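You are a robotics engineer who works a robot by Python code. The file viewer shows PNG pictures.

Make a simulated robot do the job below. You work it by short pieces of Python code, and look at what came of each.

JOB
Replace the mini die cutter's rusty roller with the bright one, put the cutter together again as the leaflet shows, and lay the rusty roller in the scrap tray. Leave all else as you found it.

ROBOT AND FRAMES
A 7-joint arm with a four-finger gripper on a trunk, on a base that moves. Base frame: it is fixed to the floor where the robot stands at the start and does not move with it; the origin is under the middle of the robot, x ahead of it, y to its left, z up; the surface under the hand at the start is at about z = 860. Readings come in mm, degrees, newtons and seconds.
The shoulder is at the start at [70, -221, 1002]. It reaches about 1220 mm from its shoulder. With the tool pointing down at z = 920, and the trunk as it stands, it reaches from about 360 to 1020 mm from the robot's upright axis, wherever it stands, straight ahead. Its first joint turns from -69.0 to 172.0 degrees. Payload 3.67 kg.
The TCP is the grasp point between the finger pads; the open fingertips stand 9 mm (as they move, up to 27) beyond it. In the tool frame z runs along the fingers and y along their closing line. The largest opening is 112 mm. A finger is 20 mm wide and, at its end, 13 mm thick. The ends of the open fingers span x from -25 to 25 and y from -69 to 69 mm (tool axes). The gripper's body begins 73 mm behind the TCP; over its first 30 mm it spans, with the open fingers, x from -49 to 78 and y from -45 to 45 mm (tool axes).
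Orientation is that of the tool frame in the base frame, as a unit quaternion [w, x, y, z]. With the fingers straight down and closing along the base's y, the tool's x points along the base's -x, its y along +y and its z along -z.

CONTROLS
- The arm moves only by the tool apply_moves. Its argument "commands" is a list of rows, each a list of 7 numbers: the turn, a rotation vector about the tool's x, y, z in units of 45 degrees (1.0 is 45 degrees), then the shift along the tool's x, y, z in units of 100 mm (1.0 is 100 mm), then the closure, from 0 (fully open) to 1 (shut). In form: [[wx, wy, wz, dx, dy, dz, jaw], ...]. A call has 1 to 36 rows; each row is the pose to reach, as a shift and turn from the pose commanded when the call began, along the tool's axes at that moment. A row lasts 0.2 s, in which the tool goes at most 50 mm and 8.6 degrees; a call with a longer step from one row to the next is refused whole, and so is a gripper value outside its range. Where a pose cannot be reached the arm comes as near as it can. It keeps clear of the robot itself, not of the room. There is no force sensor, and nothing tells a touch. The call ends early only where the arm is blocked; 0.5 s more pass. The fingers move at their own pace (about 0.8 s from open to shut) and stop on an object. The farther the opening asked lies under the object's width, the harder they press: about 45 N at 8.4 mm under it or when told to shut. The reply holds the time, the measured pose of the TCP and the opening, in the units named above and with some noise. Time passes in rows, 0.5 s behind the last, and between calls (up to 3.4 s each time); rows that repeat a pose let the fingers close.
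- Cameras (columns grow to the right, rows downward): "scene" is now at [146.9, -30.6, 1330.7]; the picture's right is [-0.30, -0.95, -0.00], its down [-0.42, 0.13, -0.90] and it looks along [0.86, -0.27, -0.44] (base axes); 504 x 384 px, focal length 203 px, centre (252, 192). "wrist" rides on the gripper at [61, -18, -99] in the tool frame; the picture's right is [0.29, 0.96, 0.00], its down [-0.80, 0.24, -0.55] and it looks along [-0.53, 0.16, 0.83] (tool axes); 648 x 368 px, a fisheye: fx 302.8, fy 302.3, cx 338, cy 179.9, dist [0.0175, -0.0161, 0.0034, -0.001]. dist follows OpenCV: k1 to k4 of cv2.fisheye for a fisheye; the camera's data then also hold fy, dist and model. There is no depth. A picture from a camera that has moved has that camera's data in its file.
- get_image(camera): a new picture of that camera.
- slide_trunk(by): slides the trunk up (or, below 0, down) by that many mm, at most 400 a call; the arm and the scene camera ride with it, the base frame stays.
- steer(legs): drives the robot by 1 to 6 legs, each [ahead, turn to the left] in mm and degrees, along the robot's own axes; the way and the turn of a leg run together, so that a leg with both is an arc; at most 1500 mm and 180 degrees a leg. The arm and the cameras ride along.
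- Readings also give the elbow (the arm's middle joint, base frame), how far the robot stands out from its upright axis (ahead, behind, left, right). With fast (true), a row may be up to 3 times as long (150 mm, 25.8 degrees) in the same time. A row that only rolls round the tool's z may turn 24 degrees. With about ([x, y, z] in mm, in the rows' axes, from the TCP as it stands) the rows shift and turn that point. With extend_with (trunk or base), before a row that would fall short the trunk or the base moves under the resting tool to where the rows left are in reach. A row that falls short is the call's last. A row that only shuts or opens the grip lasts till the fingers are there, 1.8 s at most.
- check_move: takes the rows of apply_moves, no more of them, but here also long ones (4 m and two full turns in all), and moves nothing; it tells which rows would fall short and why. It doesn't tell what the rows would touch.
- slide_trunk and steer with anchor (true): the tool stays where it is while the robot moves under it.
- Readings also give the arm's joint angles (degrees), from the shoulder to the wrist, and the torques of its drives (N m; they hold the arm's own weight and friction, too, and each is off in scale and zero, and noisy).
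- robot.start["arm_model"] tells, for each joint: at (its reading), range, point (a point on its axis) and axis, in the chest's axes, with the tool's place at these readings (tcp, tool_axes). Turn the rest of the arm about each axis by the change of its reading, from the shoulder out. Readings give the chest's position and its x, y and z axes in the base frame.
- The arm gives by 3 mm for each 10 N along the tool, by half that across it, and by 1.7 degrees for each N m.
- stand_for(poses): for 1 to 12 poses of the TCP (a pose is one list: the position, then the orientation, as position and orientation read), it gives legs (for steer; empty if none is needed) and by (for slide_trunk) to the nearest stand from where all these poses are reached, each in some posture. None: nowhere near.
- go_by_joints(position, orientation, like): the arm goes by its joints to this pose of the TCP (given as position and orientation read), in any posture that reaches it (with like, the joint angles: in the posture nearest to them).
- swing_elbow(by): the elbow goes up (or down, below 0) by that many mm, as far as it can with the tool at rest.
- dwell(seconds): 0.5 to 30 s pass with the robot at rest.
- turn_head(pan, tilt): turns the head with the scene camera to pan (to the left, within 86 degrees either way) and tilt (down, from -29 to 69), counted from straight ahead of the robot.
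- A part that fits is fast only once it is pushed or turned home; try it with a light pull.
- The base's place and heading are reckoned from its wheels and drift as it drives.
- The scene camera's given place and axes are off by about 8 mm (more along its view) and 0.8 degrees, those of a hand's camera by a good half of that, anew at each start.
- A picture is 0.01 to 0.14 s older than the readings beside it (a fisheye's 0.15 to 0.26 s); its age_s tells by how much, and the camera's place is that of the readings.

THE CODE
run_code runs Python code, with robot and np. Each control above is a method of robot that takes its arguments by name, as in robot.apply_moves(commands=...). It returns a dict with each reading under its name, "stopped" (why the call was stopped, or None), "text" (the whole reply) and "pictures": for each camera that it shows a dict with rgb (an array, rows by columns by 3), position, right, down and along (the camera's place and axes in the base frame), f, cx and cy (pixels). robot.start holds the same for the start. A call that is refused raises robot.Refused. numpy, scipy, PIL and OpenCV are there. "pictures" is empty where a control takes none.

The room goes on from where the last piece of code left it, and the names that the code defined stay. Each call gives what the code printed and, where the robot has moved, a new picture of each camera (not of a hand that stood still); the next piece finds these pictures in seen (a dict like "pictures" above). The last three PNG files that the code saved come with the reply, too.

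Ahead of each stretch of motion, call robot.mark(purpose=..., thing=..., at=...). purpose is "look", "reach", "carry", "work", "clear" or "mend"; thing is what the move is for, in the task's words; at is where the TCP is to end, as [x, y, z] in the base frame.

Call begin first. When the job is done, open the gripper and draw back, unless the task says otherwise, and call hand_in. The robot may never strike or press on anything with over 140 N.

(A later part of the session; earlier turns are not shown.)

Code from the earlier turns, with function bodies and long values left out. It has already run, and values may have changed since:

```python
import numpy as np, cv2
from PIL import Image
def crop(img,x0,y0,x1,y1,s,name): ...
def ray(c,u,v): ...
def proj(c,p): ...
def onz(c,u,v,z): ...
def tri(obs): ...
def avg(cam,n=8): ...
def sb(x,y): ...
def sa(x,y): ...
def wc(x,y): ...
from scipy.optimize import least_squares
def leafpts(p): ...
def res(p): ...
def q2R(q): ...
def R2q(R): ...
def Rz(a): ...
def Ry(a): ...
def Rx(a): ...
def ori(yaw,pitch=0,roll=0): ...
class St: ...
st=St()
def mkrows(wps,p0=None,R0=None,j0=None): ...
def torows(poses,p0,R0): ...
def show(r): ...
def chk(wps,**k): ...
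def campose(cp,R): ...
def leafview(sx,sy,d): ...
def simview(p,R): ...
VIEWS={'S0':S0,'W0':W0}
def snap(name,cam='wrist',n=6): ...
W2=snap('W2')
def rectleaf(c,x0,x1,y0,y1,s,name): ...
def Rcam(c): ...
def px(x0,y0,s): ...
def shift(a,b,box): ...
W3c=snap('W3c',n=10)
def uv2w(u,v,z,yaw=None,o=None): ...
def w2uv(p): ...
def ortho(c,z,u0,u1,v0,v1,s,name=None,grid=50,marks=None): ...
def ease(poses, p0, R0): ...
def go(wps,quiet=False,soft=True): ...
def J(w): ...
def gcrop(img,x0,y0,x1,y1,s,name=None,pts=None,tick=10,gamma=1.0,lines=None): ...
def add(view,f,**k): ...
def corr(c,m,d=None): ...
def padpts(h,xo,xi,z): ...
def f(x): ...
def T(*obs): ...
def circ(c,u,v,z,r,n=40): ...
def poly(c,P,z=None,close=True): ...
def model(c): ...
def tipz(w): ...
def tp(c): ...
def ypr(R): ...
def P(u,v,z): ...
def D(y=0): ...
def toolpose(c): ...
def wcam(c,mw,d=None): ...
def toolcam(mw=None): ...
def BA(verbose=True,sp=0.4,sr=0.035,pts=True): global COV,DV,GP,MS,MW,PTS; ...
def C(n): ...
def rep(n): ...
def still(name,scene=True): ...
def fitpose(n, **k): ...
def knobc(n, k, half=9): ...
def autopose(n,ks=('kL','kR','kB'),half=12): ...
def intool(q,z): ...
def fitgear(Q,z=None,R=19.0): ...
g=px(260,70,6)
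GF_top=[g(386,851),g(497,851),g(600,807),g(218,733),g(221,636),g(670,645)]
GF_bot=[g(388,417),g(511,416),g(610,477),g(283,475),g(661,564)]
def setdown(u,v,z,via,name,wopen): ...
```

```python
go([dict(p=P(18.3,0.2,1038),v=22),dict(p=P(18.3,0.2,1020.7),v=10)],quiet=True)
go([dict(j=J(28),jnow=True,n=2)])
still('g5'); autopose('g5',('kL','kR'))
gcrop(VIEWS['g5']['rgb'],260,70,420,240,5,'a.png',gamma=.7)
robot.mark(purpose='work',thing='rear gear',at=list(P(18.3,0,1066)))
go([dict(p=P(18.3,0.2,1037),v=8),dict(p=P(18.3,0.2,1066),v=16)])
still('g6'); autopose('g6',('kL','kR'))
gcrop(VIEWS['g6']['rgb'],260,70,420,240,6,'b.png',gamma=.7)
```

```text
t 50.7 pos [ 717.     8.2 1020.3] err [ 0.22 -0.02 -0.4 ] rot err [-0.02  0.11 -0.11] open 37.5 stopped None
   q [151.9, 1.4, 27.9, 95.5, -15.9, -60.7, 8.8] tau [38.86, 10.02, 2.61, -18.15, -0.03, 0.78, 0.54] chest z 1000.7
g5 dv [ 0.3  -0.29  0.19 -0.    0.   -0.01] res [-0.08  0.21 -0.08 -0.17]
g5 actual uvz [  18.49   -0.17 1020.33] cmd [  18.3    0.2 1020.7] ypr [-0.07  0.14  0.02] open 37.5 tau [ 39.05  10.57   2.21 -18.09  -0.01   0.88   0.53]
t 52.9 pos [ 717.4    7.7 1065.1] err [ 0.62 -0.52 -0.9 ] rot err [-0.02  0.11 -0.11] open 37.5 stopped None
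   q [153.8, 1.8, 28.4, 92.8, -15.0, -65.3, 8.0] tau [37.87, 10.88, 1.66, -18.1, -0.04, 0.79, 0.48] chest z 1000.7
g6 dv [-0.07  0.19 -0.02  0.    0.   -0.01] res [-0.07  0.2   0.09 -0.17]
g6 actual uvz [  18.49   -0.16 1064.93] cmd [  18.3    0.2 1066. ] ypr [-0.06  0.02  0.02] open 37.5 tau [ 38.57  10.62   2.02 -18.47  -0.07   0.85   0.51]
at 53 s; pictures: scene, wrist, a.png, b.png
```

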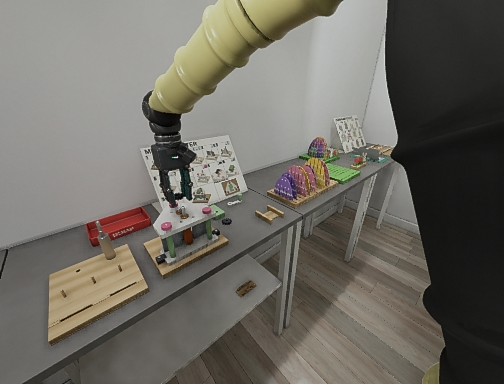

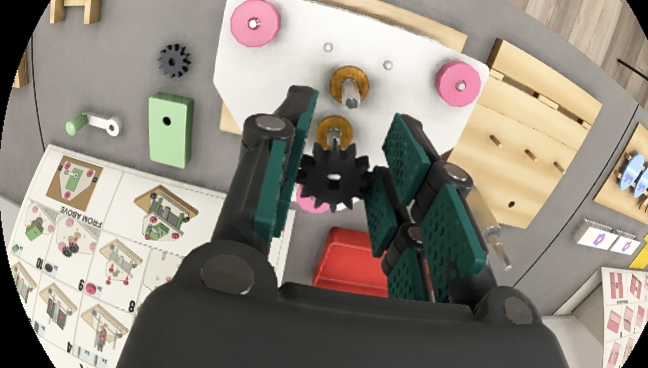

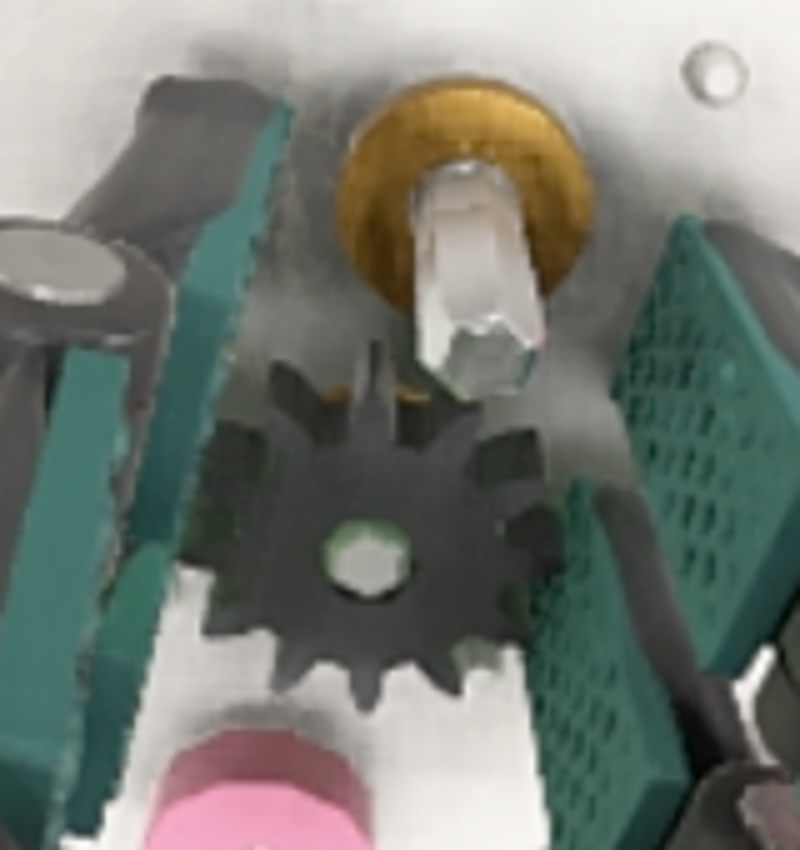

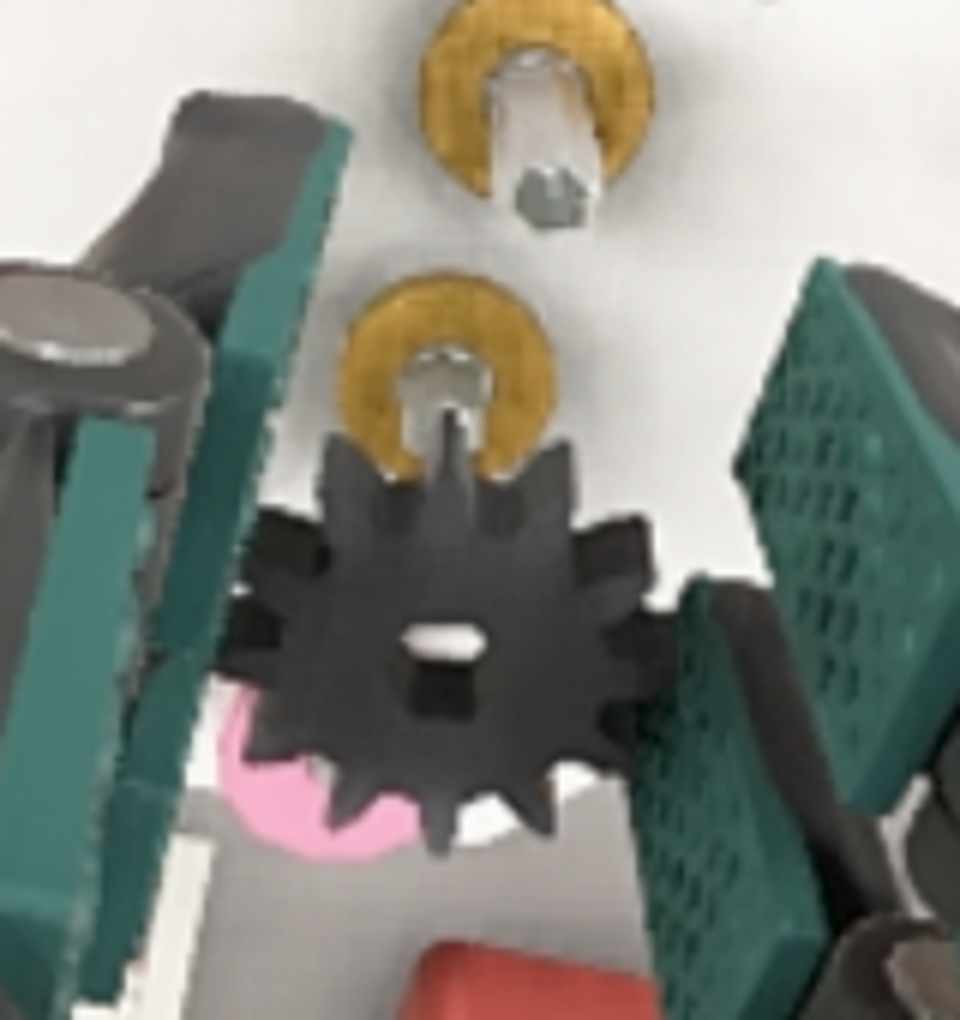

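```python
robot.mark(purpose='carry',thing='rear gear',at=list(P(-30,-178,889.3)))
setdown(-30,-178,889.3,[dict(p=P(-18,-140,1046),v=42),dict(p=P(-29,-176,940),v=40)],'g7',52)
gcrop(VIEWS['g7b']['rgb'],260,70,420,240,5,'a.png',gamma=.7)
robot.mark(purpose='clear',thing='rear gear',at=list(P(-30,-178,930)))
go([dict(p=P(-30,-177,935),v=30)],soft=False,quiet=True)
robot.mark(purpose='reach',thing='right knob',at=list(P(-24.4,-62,1019)))
go([dict(p=P(-27,-155,1045),v=45,j=J(46),jnow=True),dict(p=P(-24.4,-61.7,1050),v=35)])
still('k0'); autopose('k0',('kR',))
gcrop(VIEWS['k0']['rgb'],250,40,470,260,5,'b.png',gamma=1)
gcrop(VIEWS['k0s']['rgb'],155,190,220,245,16,'c.png',gamma=1);
```

```text
t 56.0 pos [ 743.4 -175.7  888.3] err [-0.62 -1.32 -1.  ] rot err [-0.02  0.11 -0.11] open 37.5 stopped None
   q [145.2, 12.0, 16.3, 102.4, -25.5, -48.7, 1.0] tau [43.17, -0.82, 3.77, -15.02, -0.15, 0.87, 0.58] chest z 1001.0
t 59.4 pos [ 703.7  -65.2 1048.6] err [ 1.2   0.41 -1.4 ] rot err [ 0.    0.   -0.11] open 45.6 stopped None
   q [156.0, 7.0, 24.8, 99.1, -17.8, -62.4, 5.4] tau [36.25, 6.06, 3.25, -18.39, 0.0, 0.77, 0.43] chest z 1000.9
k0 dv [ 0.5  -0.1   0.13 -0.   -0.    0.  ] res [-0.12  0.11]
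k0 actual uvz [ -23.    -61.76 1048.84] cmd [ -24.4  -61.7 1050. ] ypr [-0.22  0.14  0.14] open 45.6 tau [ 35.96   6.03   2.56 -17.84  -0.04   0.81   0.49]
at 60 s; pictures: scene, wrist, a.png, b.png, c.png
```

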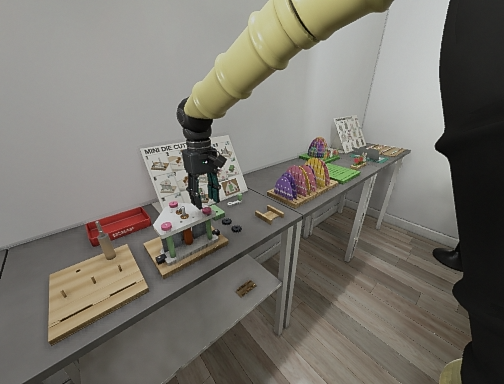

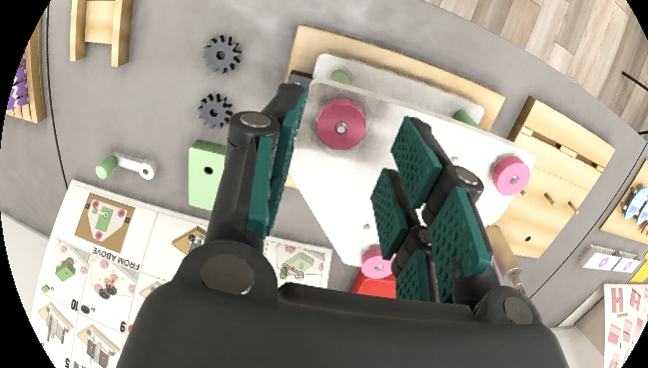

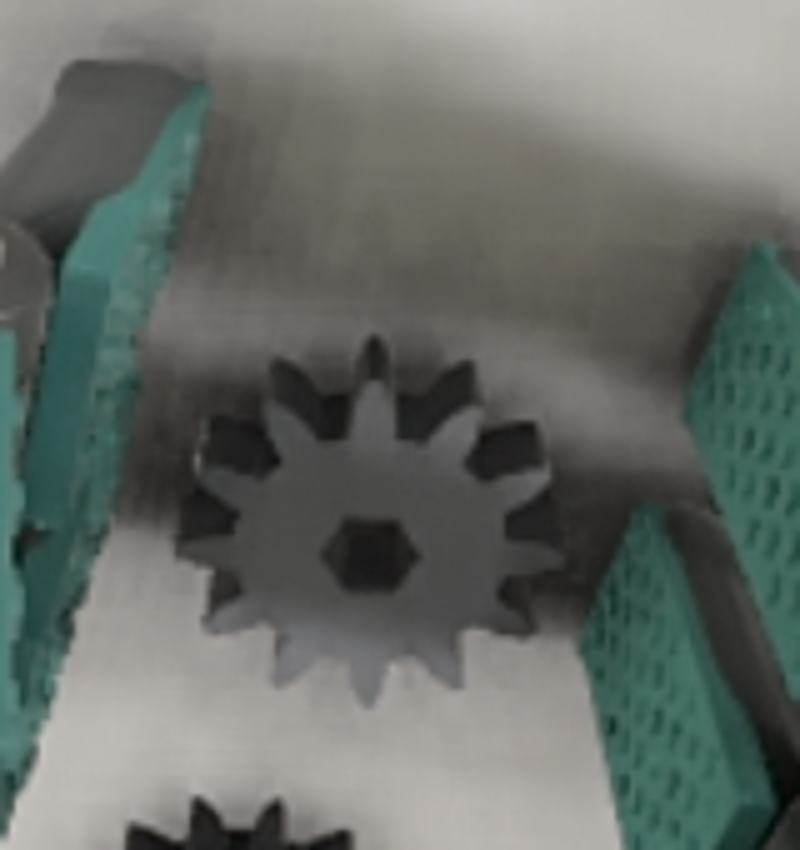

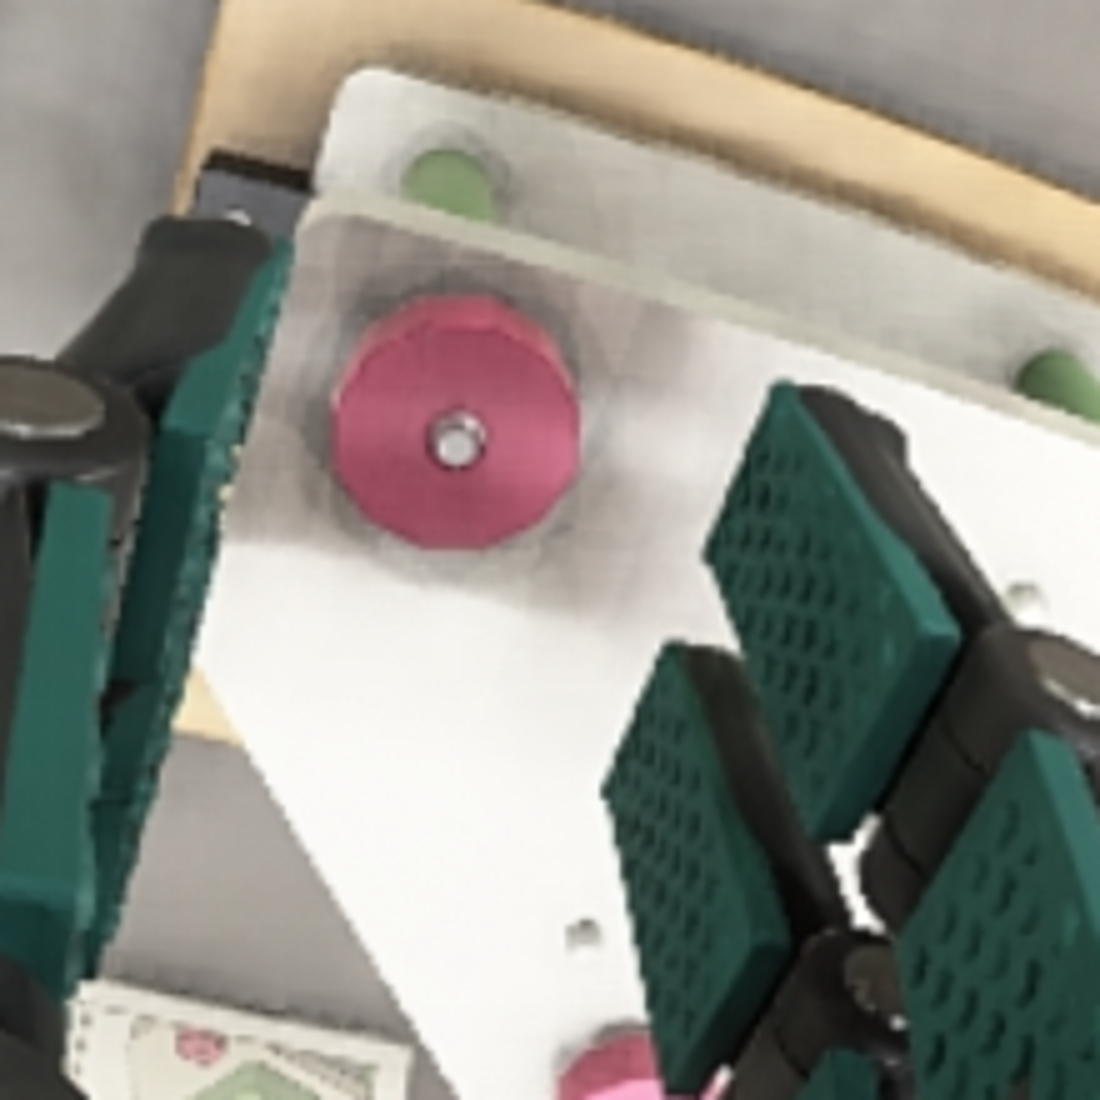

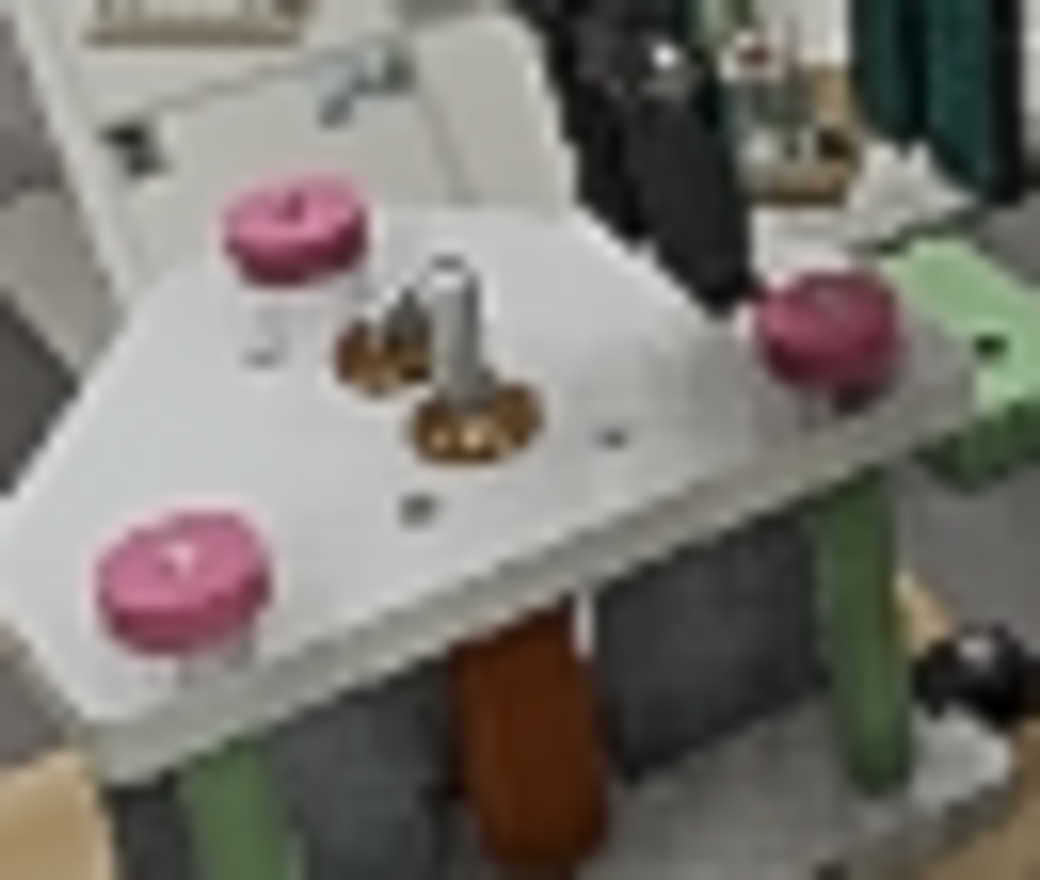

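```python
go([dict(p=P(-25.0,-61.9,1032),v=18),dict(p=P(-25.0,-61.9,1019.3),v=8)],quiet=True)
go([dict(j=J(16),jnow=True,n=2)])
still('k1'); rep('k1')
robot.mark(purpose='work',thing='right knob',at=list(P(-25,-61.9,1024.3)))
go([dict(p=P(-25.0,-61.9,1024.3),v=2.5)])
still('k2'); rep('k2')
gcrop(VIEWS['k1']['rgb'],250,60,470,260,4,'a.png',gamma=1)
gcrop(VIEWS['k2']['rgb'],250,60,470,260,4,'b.png',gamma=1)
print(shift(VIEWS['k1']['rgb'],VIEWS['k2']['rgb'],(320,135,366,181)),shift(VIEWS['k1']['rgb'],VIEWS['k2']['rgb'],(480,170,560,250)))
```

```text
t 62.2 pos [ 701.4  -66.8 1017.9] err [-0.63 -0.77 -1.4 ] rot err [ 0.02 -0.11 -0.11] open 24.1 stopped None
   q [154.8, 6.7, 24.1, 101.1, -18.3, -58.9, 5.7] tau [37.11, 5.52, 1.91, -17.13, -0.33, 0.7, 0.54] chest z 1000.9
k1 actual uvz [ -25.95  -62.1  1017.92] cmd [ -25.   -61.9 1019.3] ypr [-0.1   0.21  0.07] open 24.1 tau [ 37.25   5.59   1.62 -17.36  -0.44   0.64   0.55]
t 63.3 pos [ 701.5  -66.7 1017.9] err [-0.53 -0.67 -6.4 ] rot err [ 0.02 -0.11 -0.11] open 24.1 stopped None
   q [154.7, 7.1, 24.5, 101.1, -18.9, -59.3, 6.3] tau [45.17, 7.77, 6.04, -20.83, 0.32, 0.35, 0.48] chest z 1001.1
k2 actual uvz [ -25.71  -62.27 1017.9 ] cmd [ -25.   -61.9 1024.3] ypr [-0.11  0.16  0.05] open 24.1 tau [ 45.2    8.26   5.93 -23.21   0.21   0.52   0.51]
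((-0.034341766853298594, -0.2668449310743206), 0.9880859446194437) ((-0.003922359513246931, -0.1624118240103769), 0.9907945282757282)
at 64 s; pictures: scene, wrist, a.png, b.png
```

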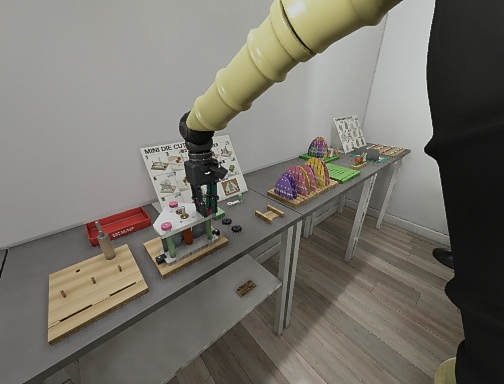

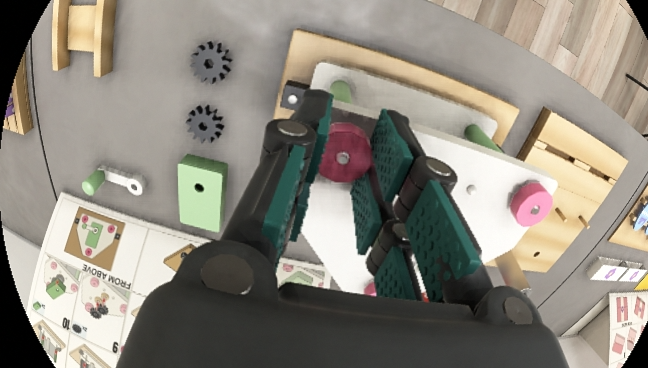

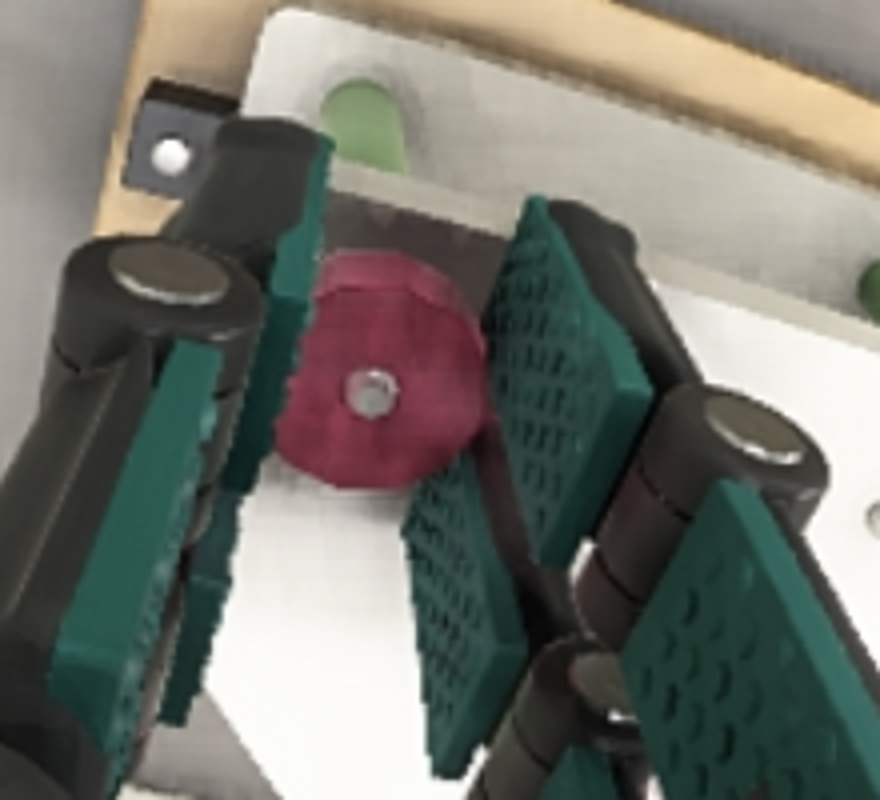

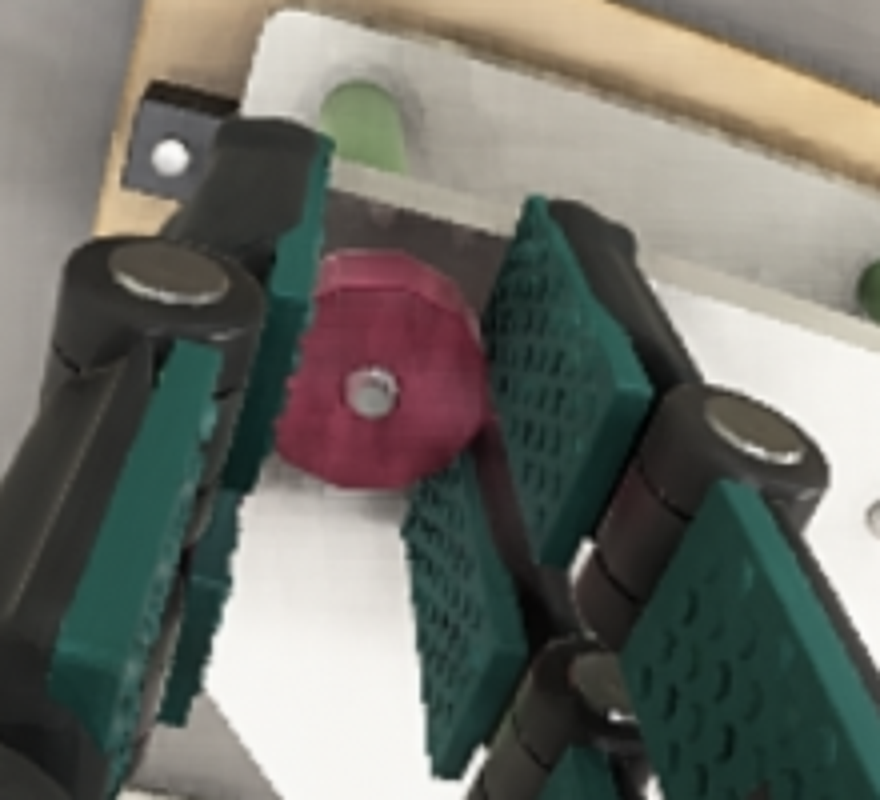

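```python
q=px(250,60,4)(371,393); print('knob in tool',intool(q,17.3))
autopose('k1',('kR','kL'),half=10)
robot.mark(purpose='work',thing='right knob',at=list(P(-24.4,-61.9,1020.5)))
go([dict(p=P(-24.4,-61.9,1020.3),R=D(10),a=10),dict(R=D(60),a=17)],soft=False)
still('k3'); rep('k3')
gcrop(VIEWS['k3']['rgb'],250,60,470,260,4,'a.png',gamma=1)
gcrop(VIEWS['k3s']['rgb'],165,160,235,235,12,'b.png',gamma=1);
```

```text
knob in tool [-0.25  0.12 17.3 ]
k1 dv [ 1.17  0.12  0.48  0.   -0.   -0.01] res [-0.13  0.21 -0.06  0.1 ]
k1 actual uvz [ -24.83  -62.47 1018.4 ] cmd [ -25.   -61.9 1019.3] ypr [-0.1   0.21  0.07] open 24.1 tau [ 37.25   5.59   1.62 -17.36  -0.44   0.64   0.55]
Traceback (most recent call last):
  File "code41", line 5, in <module>
    go([dict(p=P(-24.4,-61.9,1020.3),R=D(10),a=10),dict(R=D(60),a=17)],soft=False)
    ~~^^^^^^^^^^^^^^^^^^^^^^^^^^^^^^^^^^^^^^^^^^^^^^^^^^^^^^^^^^^^^^^^^^^^^^^^^^^^
  File "code13", line 15, in go
    r=robot.apply_moves(commands=torows(ch,st.p,st.R))
Refused: row 1 steps farther than a row can; nothing moved
at 64 s; pictures: scene, wrist
```

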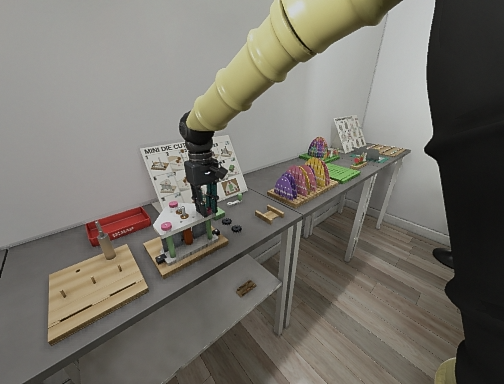

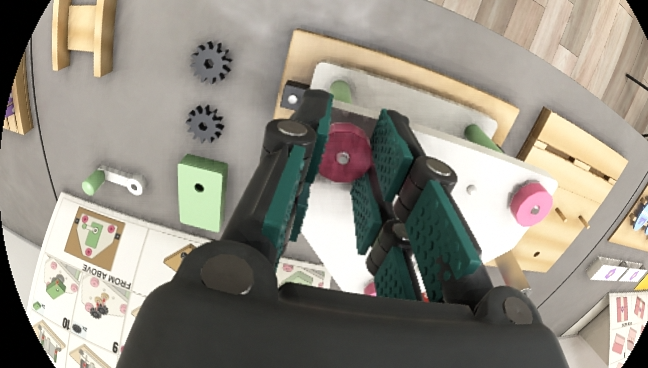

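```python
go([dict(p=P(-24.7,-61.9,1020.5),R=D(6),a=8),dict(R=D(60),a=14)],soft=False)
still('k3'); rep('k3')
gcrop(VIEWS['k3']['rgb'],250,60,470,260,4,'a.png',gamma=1)
gcrop(VIEWS['k3s']['rgb'],165,160,235,235,12,'b.png',gamma=1);
```

```text
t 65.3 pos [ 701.9  -66.8 1018.2] err [-0.41 -0.89 -2.3 ] rot err [-0.01 -0.16 -0.14] open 24.1 stopped None
   q [148.0, 17.7, 37.2, 101.0, -35.4, -65.4, -40.3] tau [41.62, 0.83, 10.12, -19.92, -0.5, 1.49, 0.47] chest z 1002.8
k3 actual uvz [ -25.39  -62.43 1018.33] cmd [ -24.7  -61.9 1020.5] ypr [60.05  0.04  0.06] open 24.1 tau [ 42.96   1.68   9.7  -19.72  -0.47   1.77   0.52]
at 66 s; pictures: scene, wrist, a.png, b.png
```

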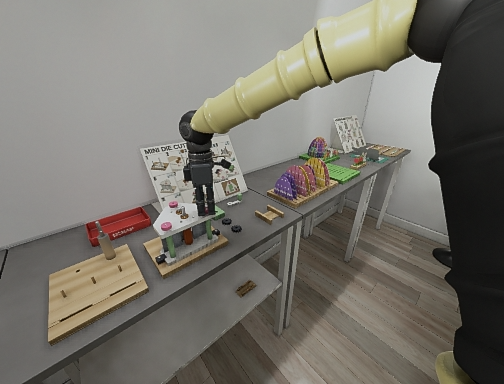

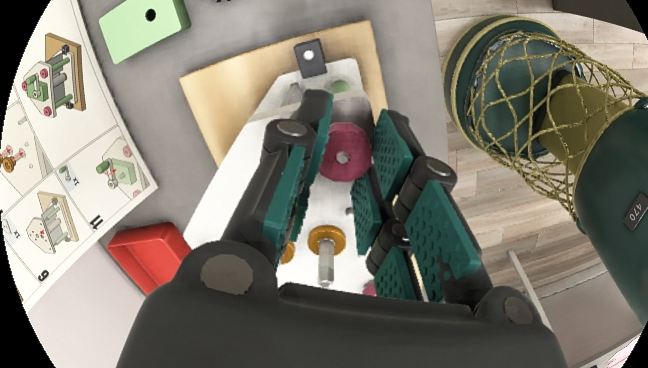

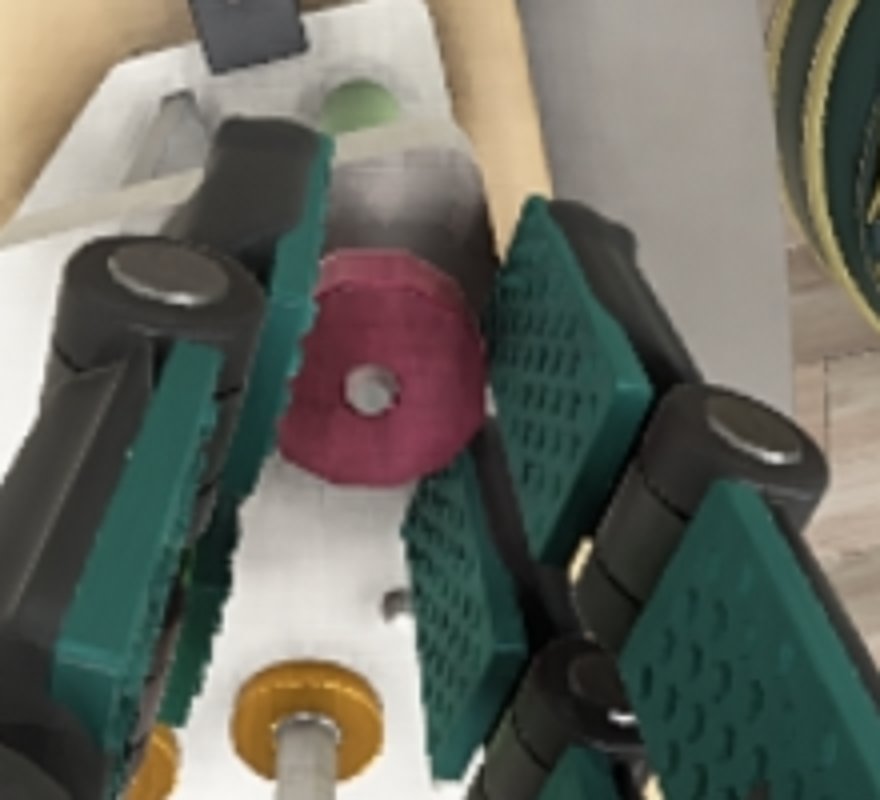

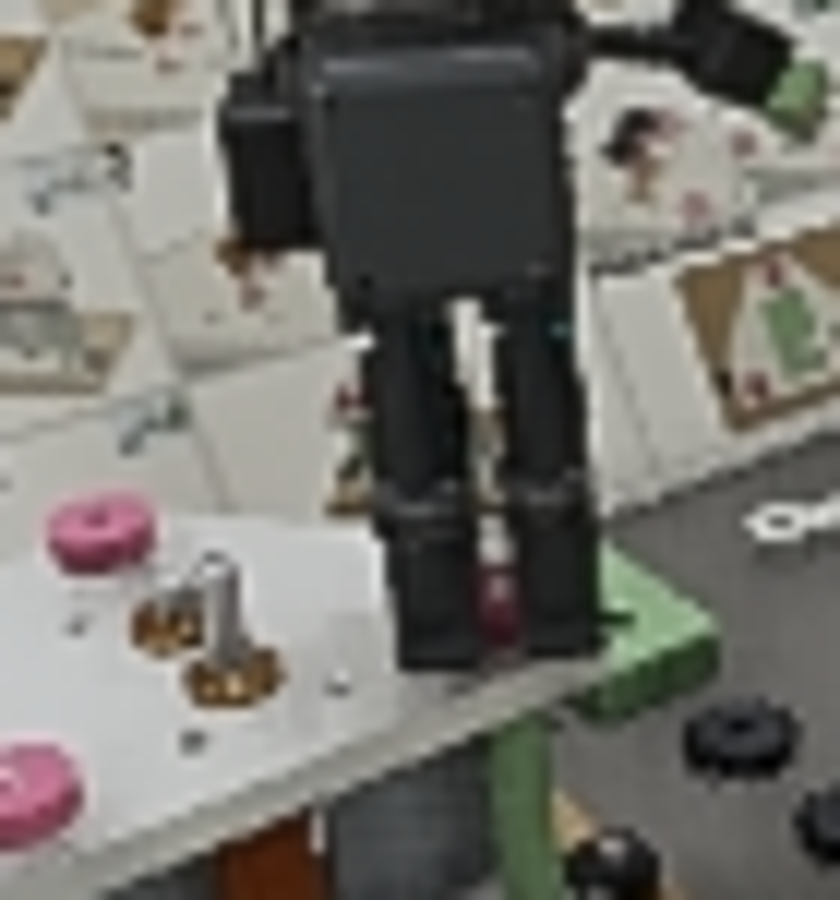

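```python
go([dict(R=D(165),a=21)],soft=False)
still('k4'); rep('k4')
gcrop(VIEWS['k4']['rgb'],250,60,470,260,4,'a.png',gamma=1)
I=np.concatenate([np.array(gcrop(VIEWS[n]['rgb'],328,143,358,173,12)) for n in ['k1','k2','k3','k4']],1); Image.fromarray(I).save('b.png')
```

```text
t 67.2 pos [ 702.   -66.4 1018.6] err [-0.31 -0.49 -1.9 ] rot err [-0.11 -0.12  0.18] open 24.1 stopped None
   q [134.8, 28.8, 57.5, 101.0, -53.3, -78.0, -132.0] tau [45.44, -0.61, 15.13, -14.7, -0.95, 0.76, 0.52] chest z 1002.9
k4 actual uvz [ -24.8   -62.24 1018.67] cmd [ -24.7  -61.9 1020.5] ypr [-194.84   -0.03   -0.4 ] open 24.1 tau [ 44.97   0.49  14.49 -15.65  -0.58   0.77   0.45]
at 68 s; pictures: scene, wrist, a.png, b.png
```

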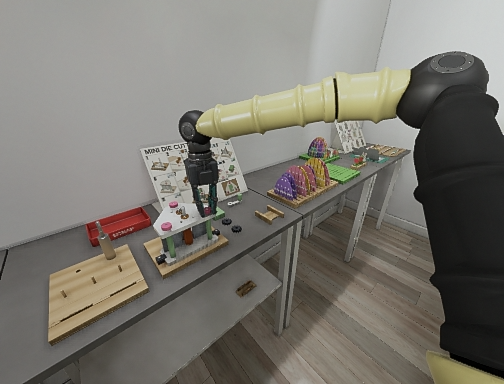

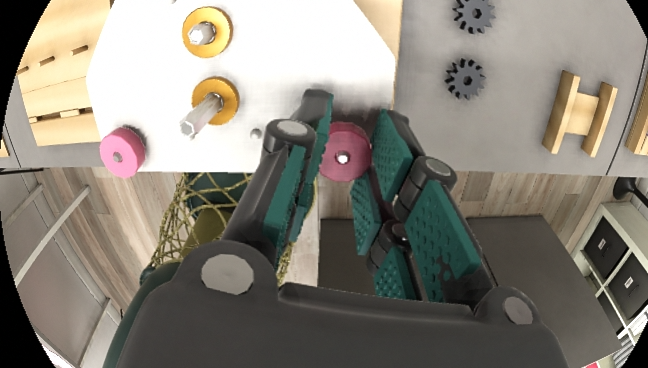

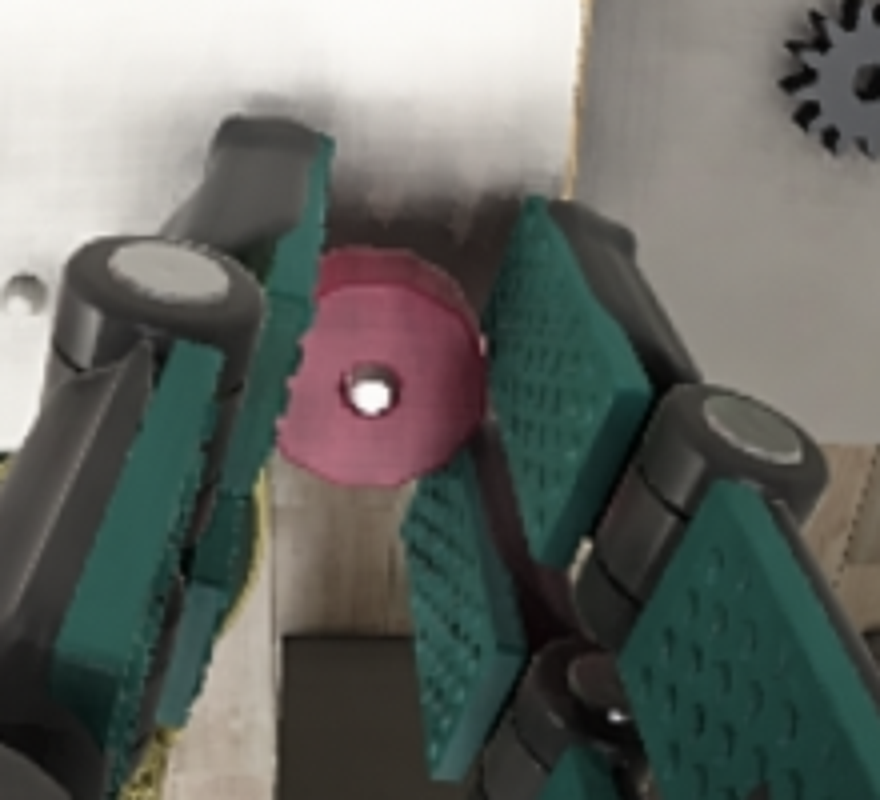

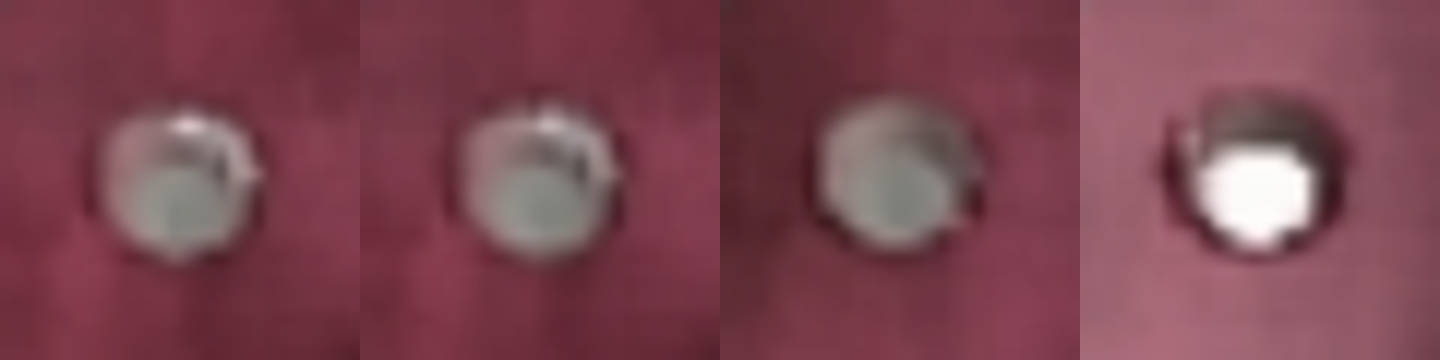

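```python
go([dict(p=P(-24.7,-61.9,1029.5),v=2.3)],soft=False)
still('k5'); rep('k5')
I=np.concatenate([np.array(gcrop(VIEWS[n]['rgb'],303,118,383,198,7)) for n in ['k4','k5']],1); Image.fromarray(I).save('b.png')
```

```text
t 68.7 pos [ 702.8  -66.2 1019.6] err [ 0.49 -0.29 -9.9 ] rot err [-0.01  0.11  0.18] open 24.1 stopped None
   q [134.9, 28.9, 57.5, 101.0, -52.9, -78.0, -132.2] tau [57.58, 2.2, 23.49, -22.16, -1.02, 0.84, 0.56] chest z 1002.1
k5 actual uvz [ -24.03  -62.4  1019.56] cmd [ -24.7  -61.9 1029.5] ypr [-194.87   -0.15    0.25] open 24.1 tau [ 58.     2.78  22.97 -21.93  -1.12   0.94   0.55]
at 69 s; pictures: scene, wrist, b.png
```

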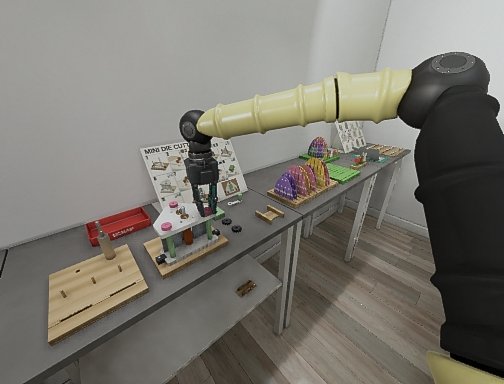

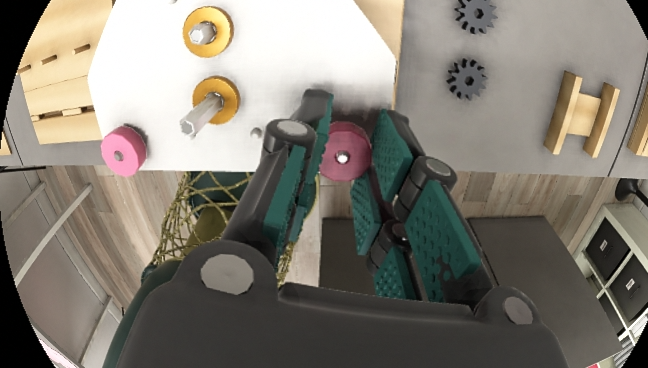

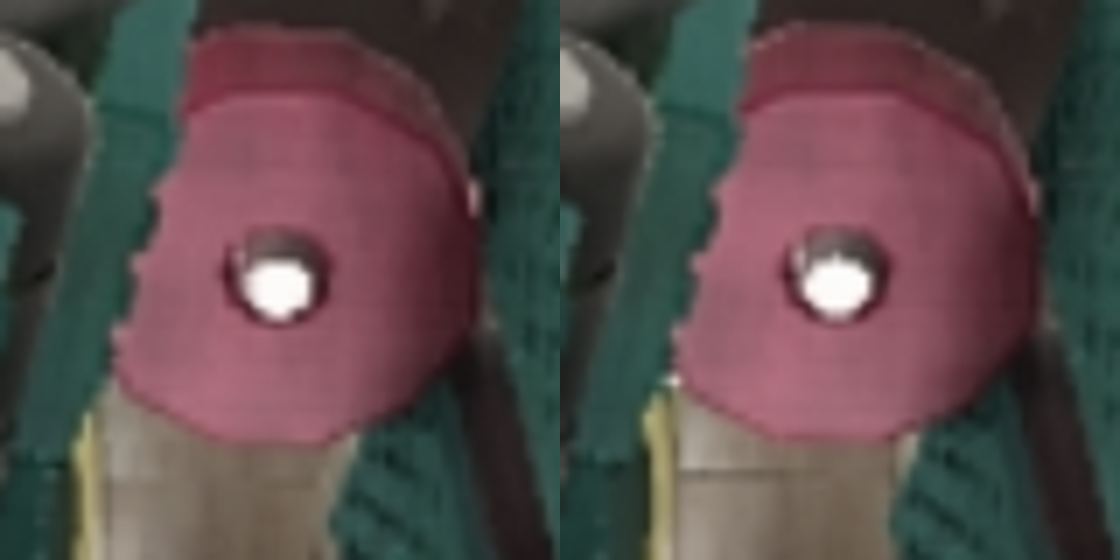

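```python
go([dict(p=P(-24.7,-61.9,1020.3),v=5)],soft=False)
still('k6'); rep('k6')
gcrop(VIEWS['k6']['rgb'],90,0,290,190,6,'a.png',gamma=2)
gcrop(VIEWS['k1']['rgb'],440,120,600,260,7,'b.png',gamma=2)
I=np.concatenate([np.array(gcrop(VIEWS[n]['rgb'],328,143,358,173,10)) for n in ['k1','k3','k4','k5','k6']],1); Image.fromarray(I).save('c.png')
```

```text
t 69.8 pos [ 702.8  -66.3 1019.6] err [ 0.49 -0.39 -0.7 ] rot err [0.11 0.01 0.18] open 24.1 stopped None
   q [134.8, 29.0, 57.5, 100.9, -52.9, -77.8, -132.3] tau [44.01, -1.31, 14.17, -14.94, -0.69, 0.93, 0.51] chest z 1003.2
k6 actual uvz [ -24.35  -62.59 1019.69] cmd [ -24.7  -61.9 1020.3] ypr [-194.88   -0.03    0.31] open 24.1 tau [ 44.55  -0.62  14.36 -14.65  -0.64   0.68   0.54]
at 70 s; pictures: scene, wrist, a.png, b.png, c.png
```

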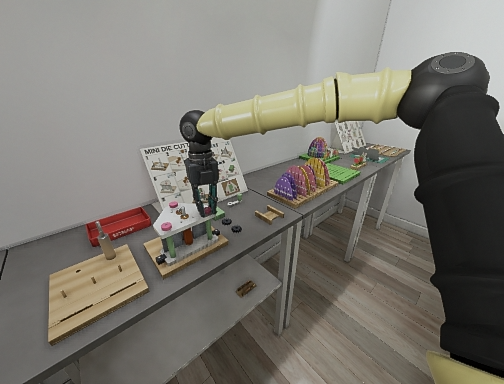

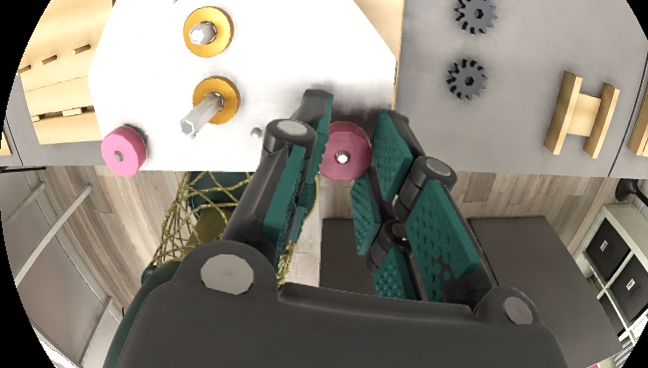

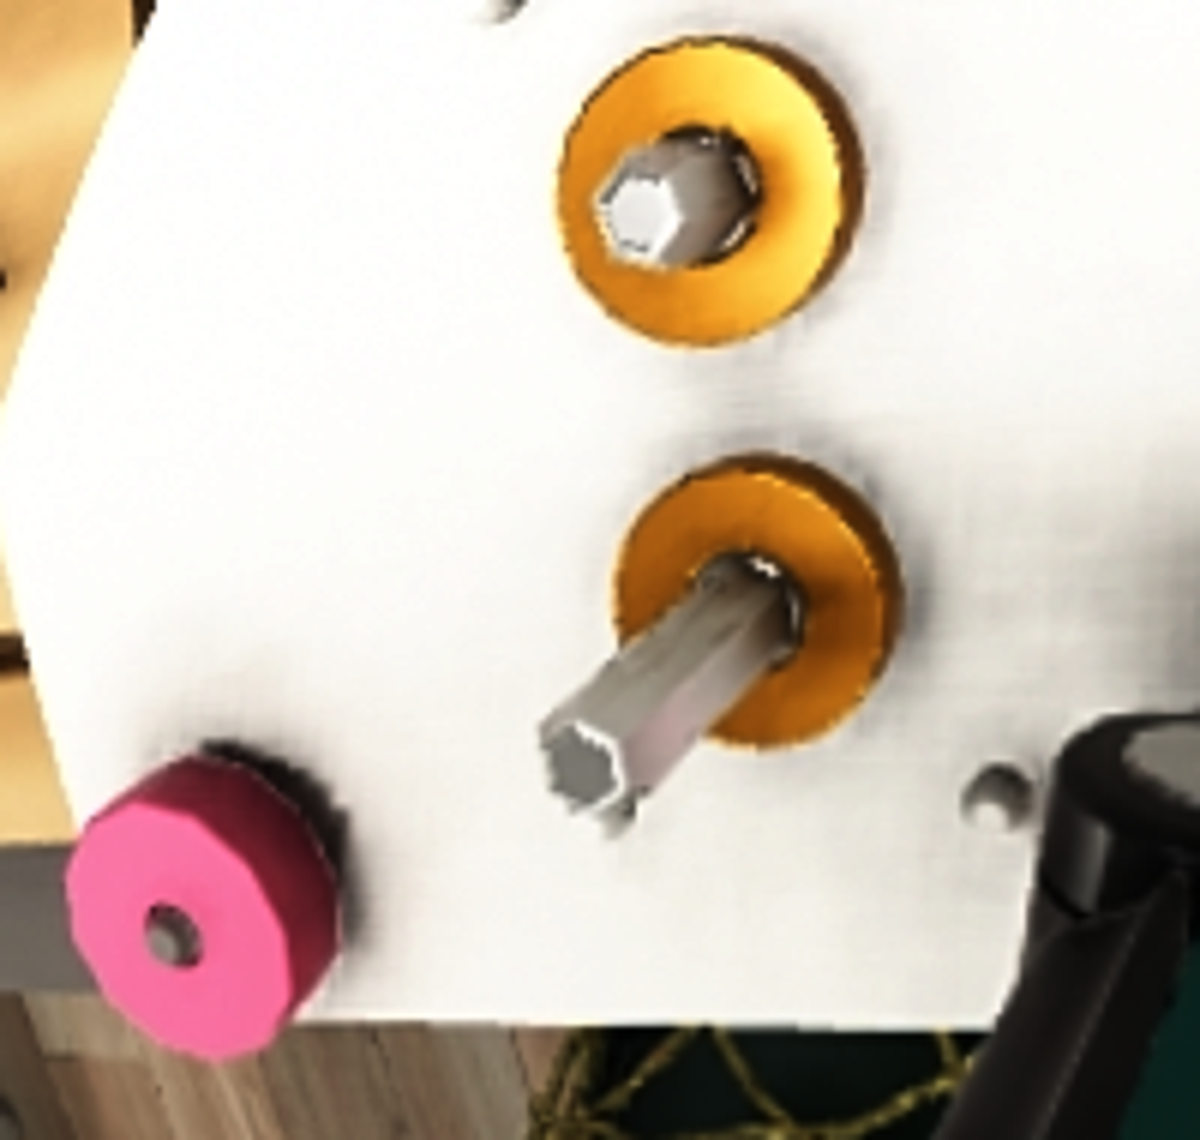

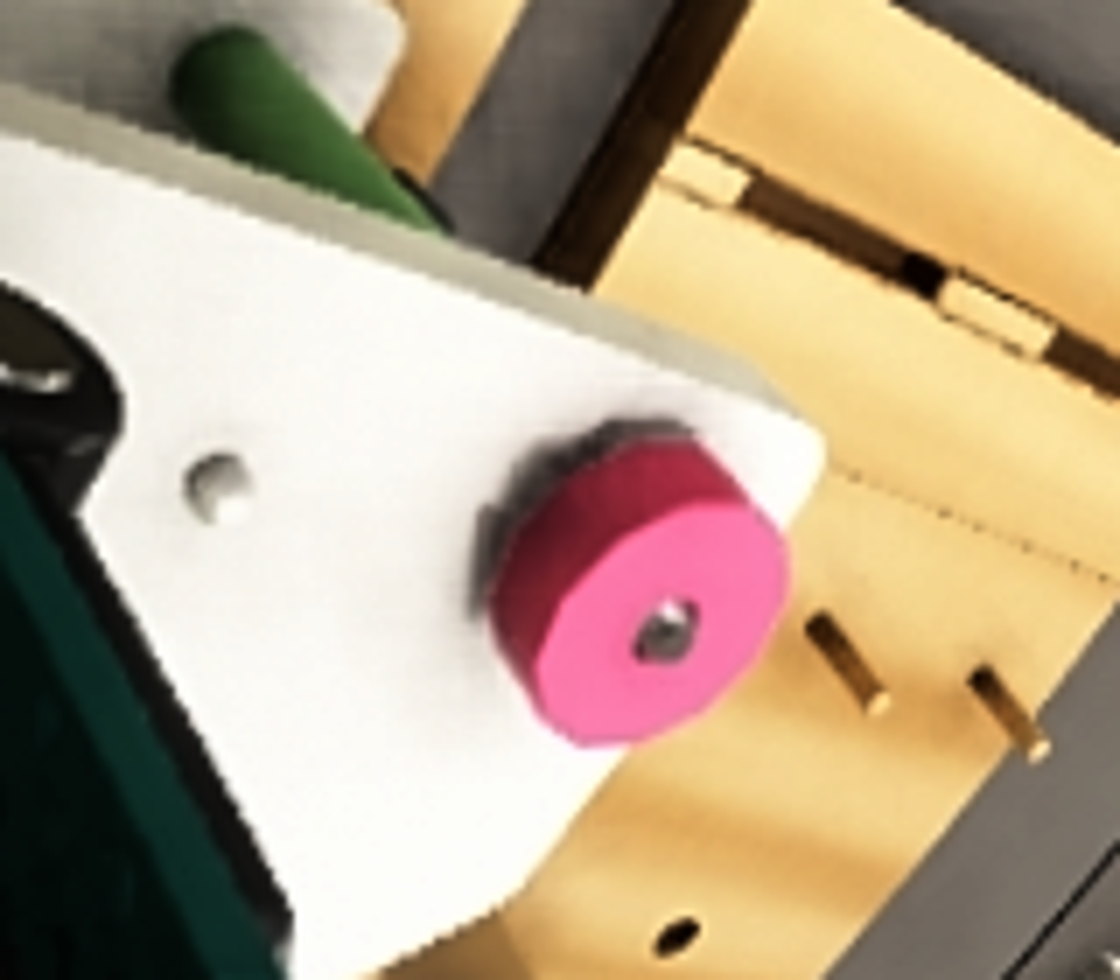

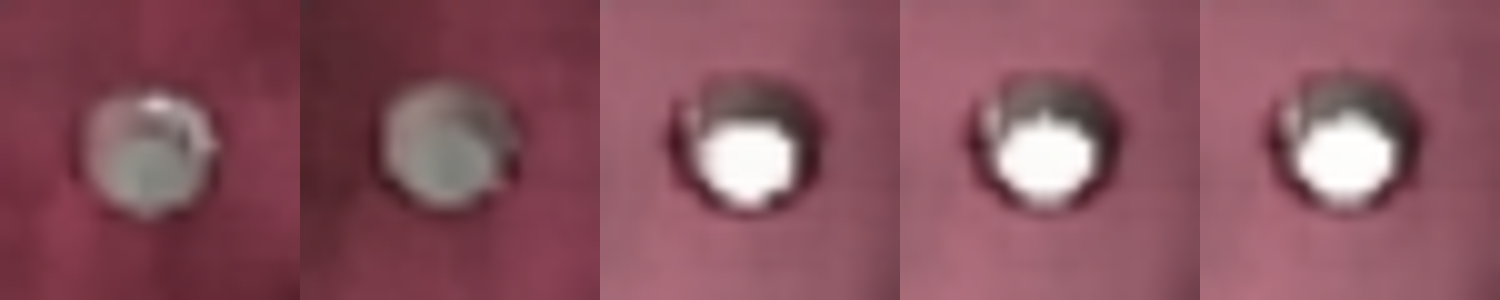

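```python
def edge_fit(n,qs,cen,r):
    c=C(n); s=least_squares(lambda x:[np.hypot(*(w2uv(onz(c,*q,x[0]))[:2]-cen))-r for q in qs],[995]); return s.x,s.fun
f6=px(90,0,6)
fitpose('k6',kL=knobc('k6','kL',10),kR=knobc('k6','kR',10)); rep('k6')
kLuv=w2uv(PTS['kL'])[:2]
print('knob top',edge_fit('k6',[f6(66,880),f6(130,805),f6(198,822),f6(262,875),f6(289,950),f6(268,1038),f6(215,1062),f6(140,1038),f6(80,960)],kLuv,14))
print('knob bottom',edge_fit('k6',[f6(200,754),f6(278,795),f6(334,880),f6(338,935)],kLuv,14))
# bush circles
def circfit(n,qs,z):
    c=C(n); Q=np.array([w2uv(onz(c,*q,z))[:2] for q in qs]); s=least_squares(lambda x:np.hypot(*(Q-x[:2]).T)-x[2],[*Q.mean(0),10]); return s.x
bF=[f6(614,600),f6(640,525),f6(700,478),f6(770,472),f6(850,525),f6(884,610),f6(860,700),f6(770,750)]
bB=[f6(557,200),f6(580,120),f6(690,42),f6(790,75),f6(838,180),f6(800,290),f6(700,348),f6(600,310)]
for z in (989,990,991,992): print(z,circfit('k6',bF,z),circfit('k6',bB,z))
rectleaf(W3c,175,265,100,190,12,'a.png')
rectleaf(W2,175,265,100,190,12,'b.png');
```

```text
k6 dv [ 0.45  0.37 -0.46 -0.01 -0.01 -0.02] res [ 0.06 -0.54 -0.09  0.27]
k6 actual uvz [ -23.79  -62.43 1019.23] cmd [ -24.7  -61.9 1020.3] ypr [-194.91   -0.03    0.29] open 24.1 tau [ 44.55  -0.62  14.36 -14.65  -0.64   0.68   0.54]
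knob top (array([1000.33]), array([-0.37, -0.39, -0.12,  0.84,  0.12, -0.46, -0.14,  0.67,  0.2 ]))
knob bottom (array([990.85]), array([ 0.28, -0.08,  0.1 , -0.29]))
989 [-0.87  0.29 12.02] [33.41  0.92 11.9 ]
990 [-0.53 -0.15 11.93] [33.49  0.47 11.81]
991 [-0.2  -0.59 11.84] [33.56  0.03 11.72]
992 [ 0.13 -1.02 11.75] [33.64 -0.41 11.63]
at 70 s; pictures: a.png, b.png
```

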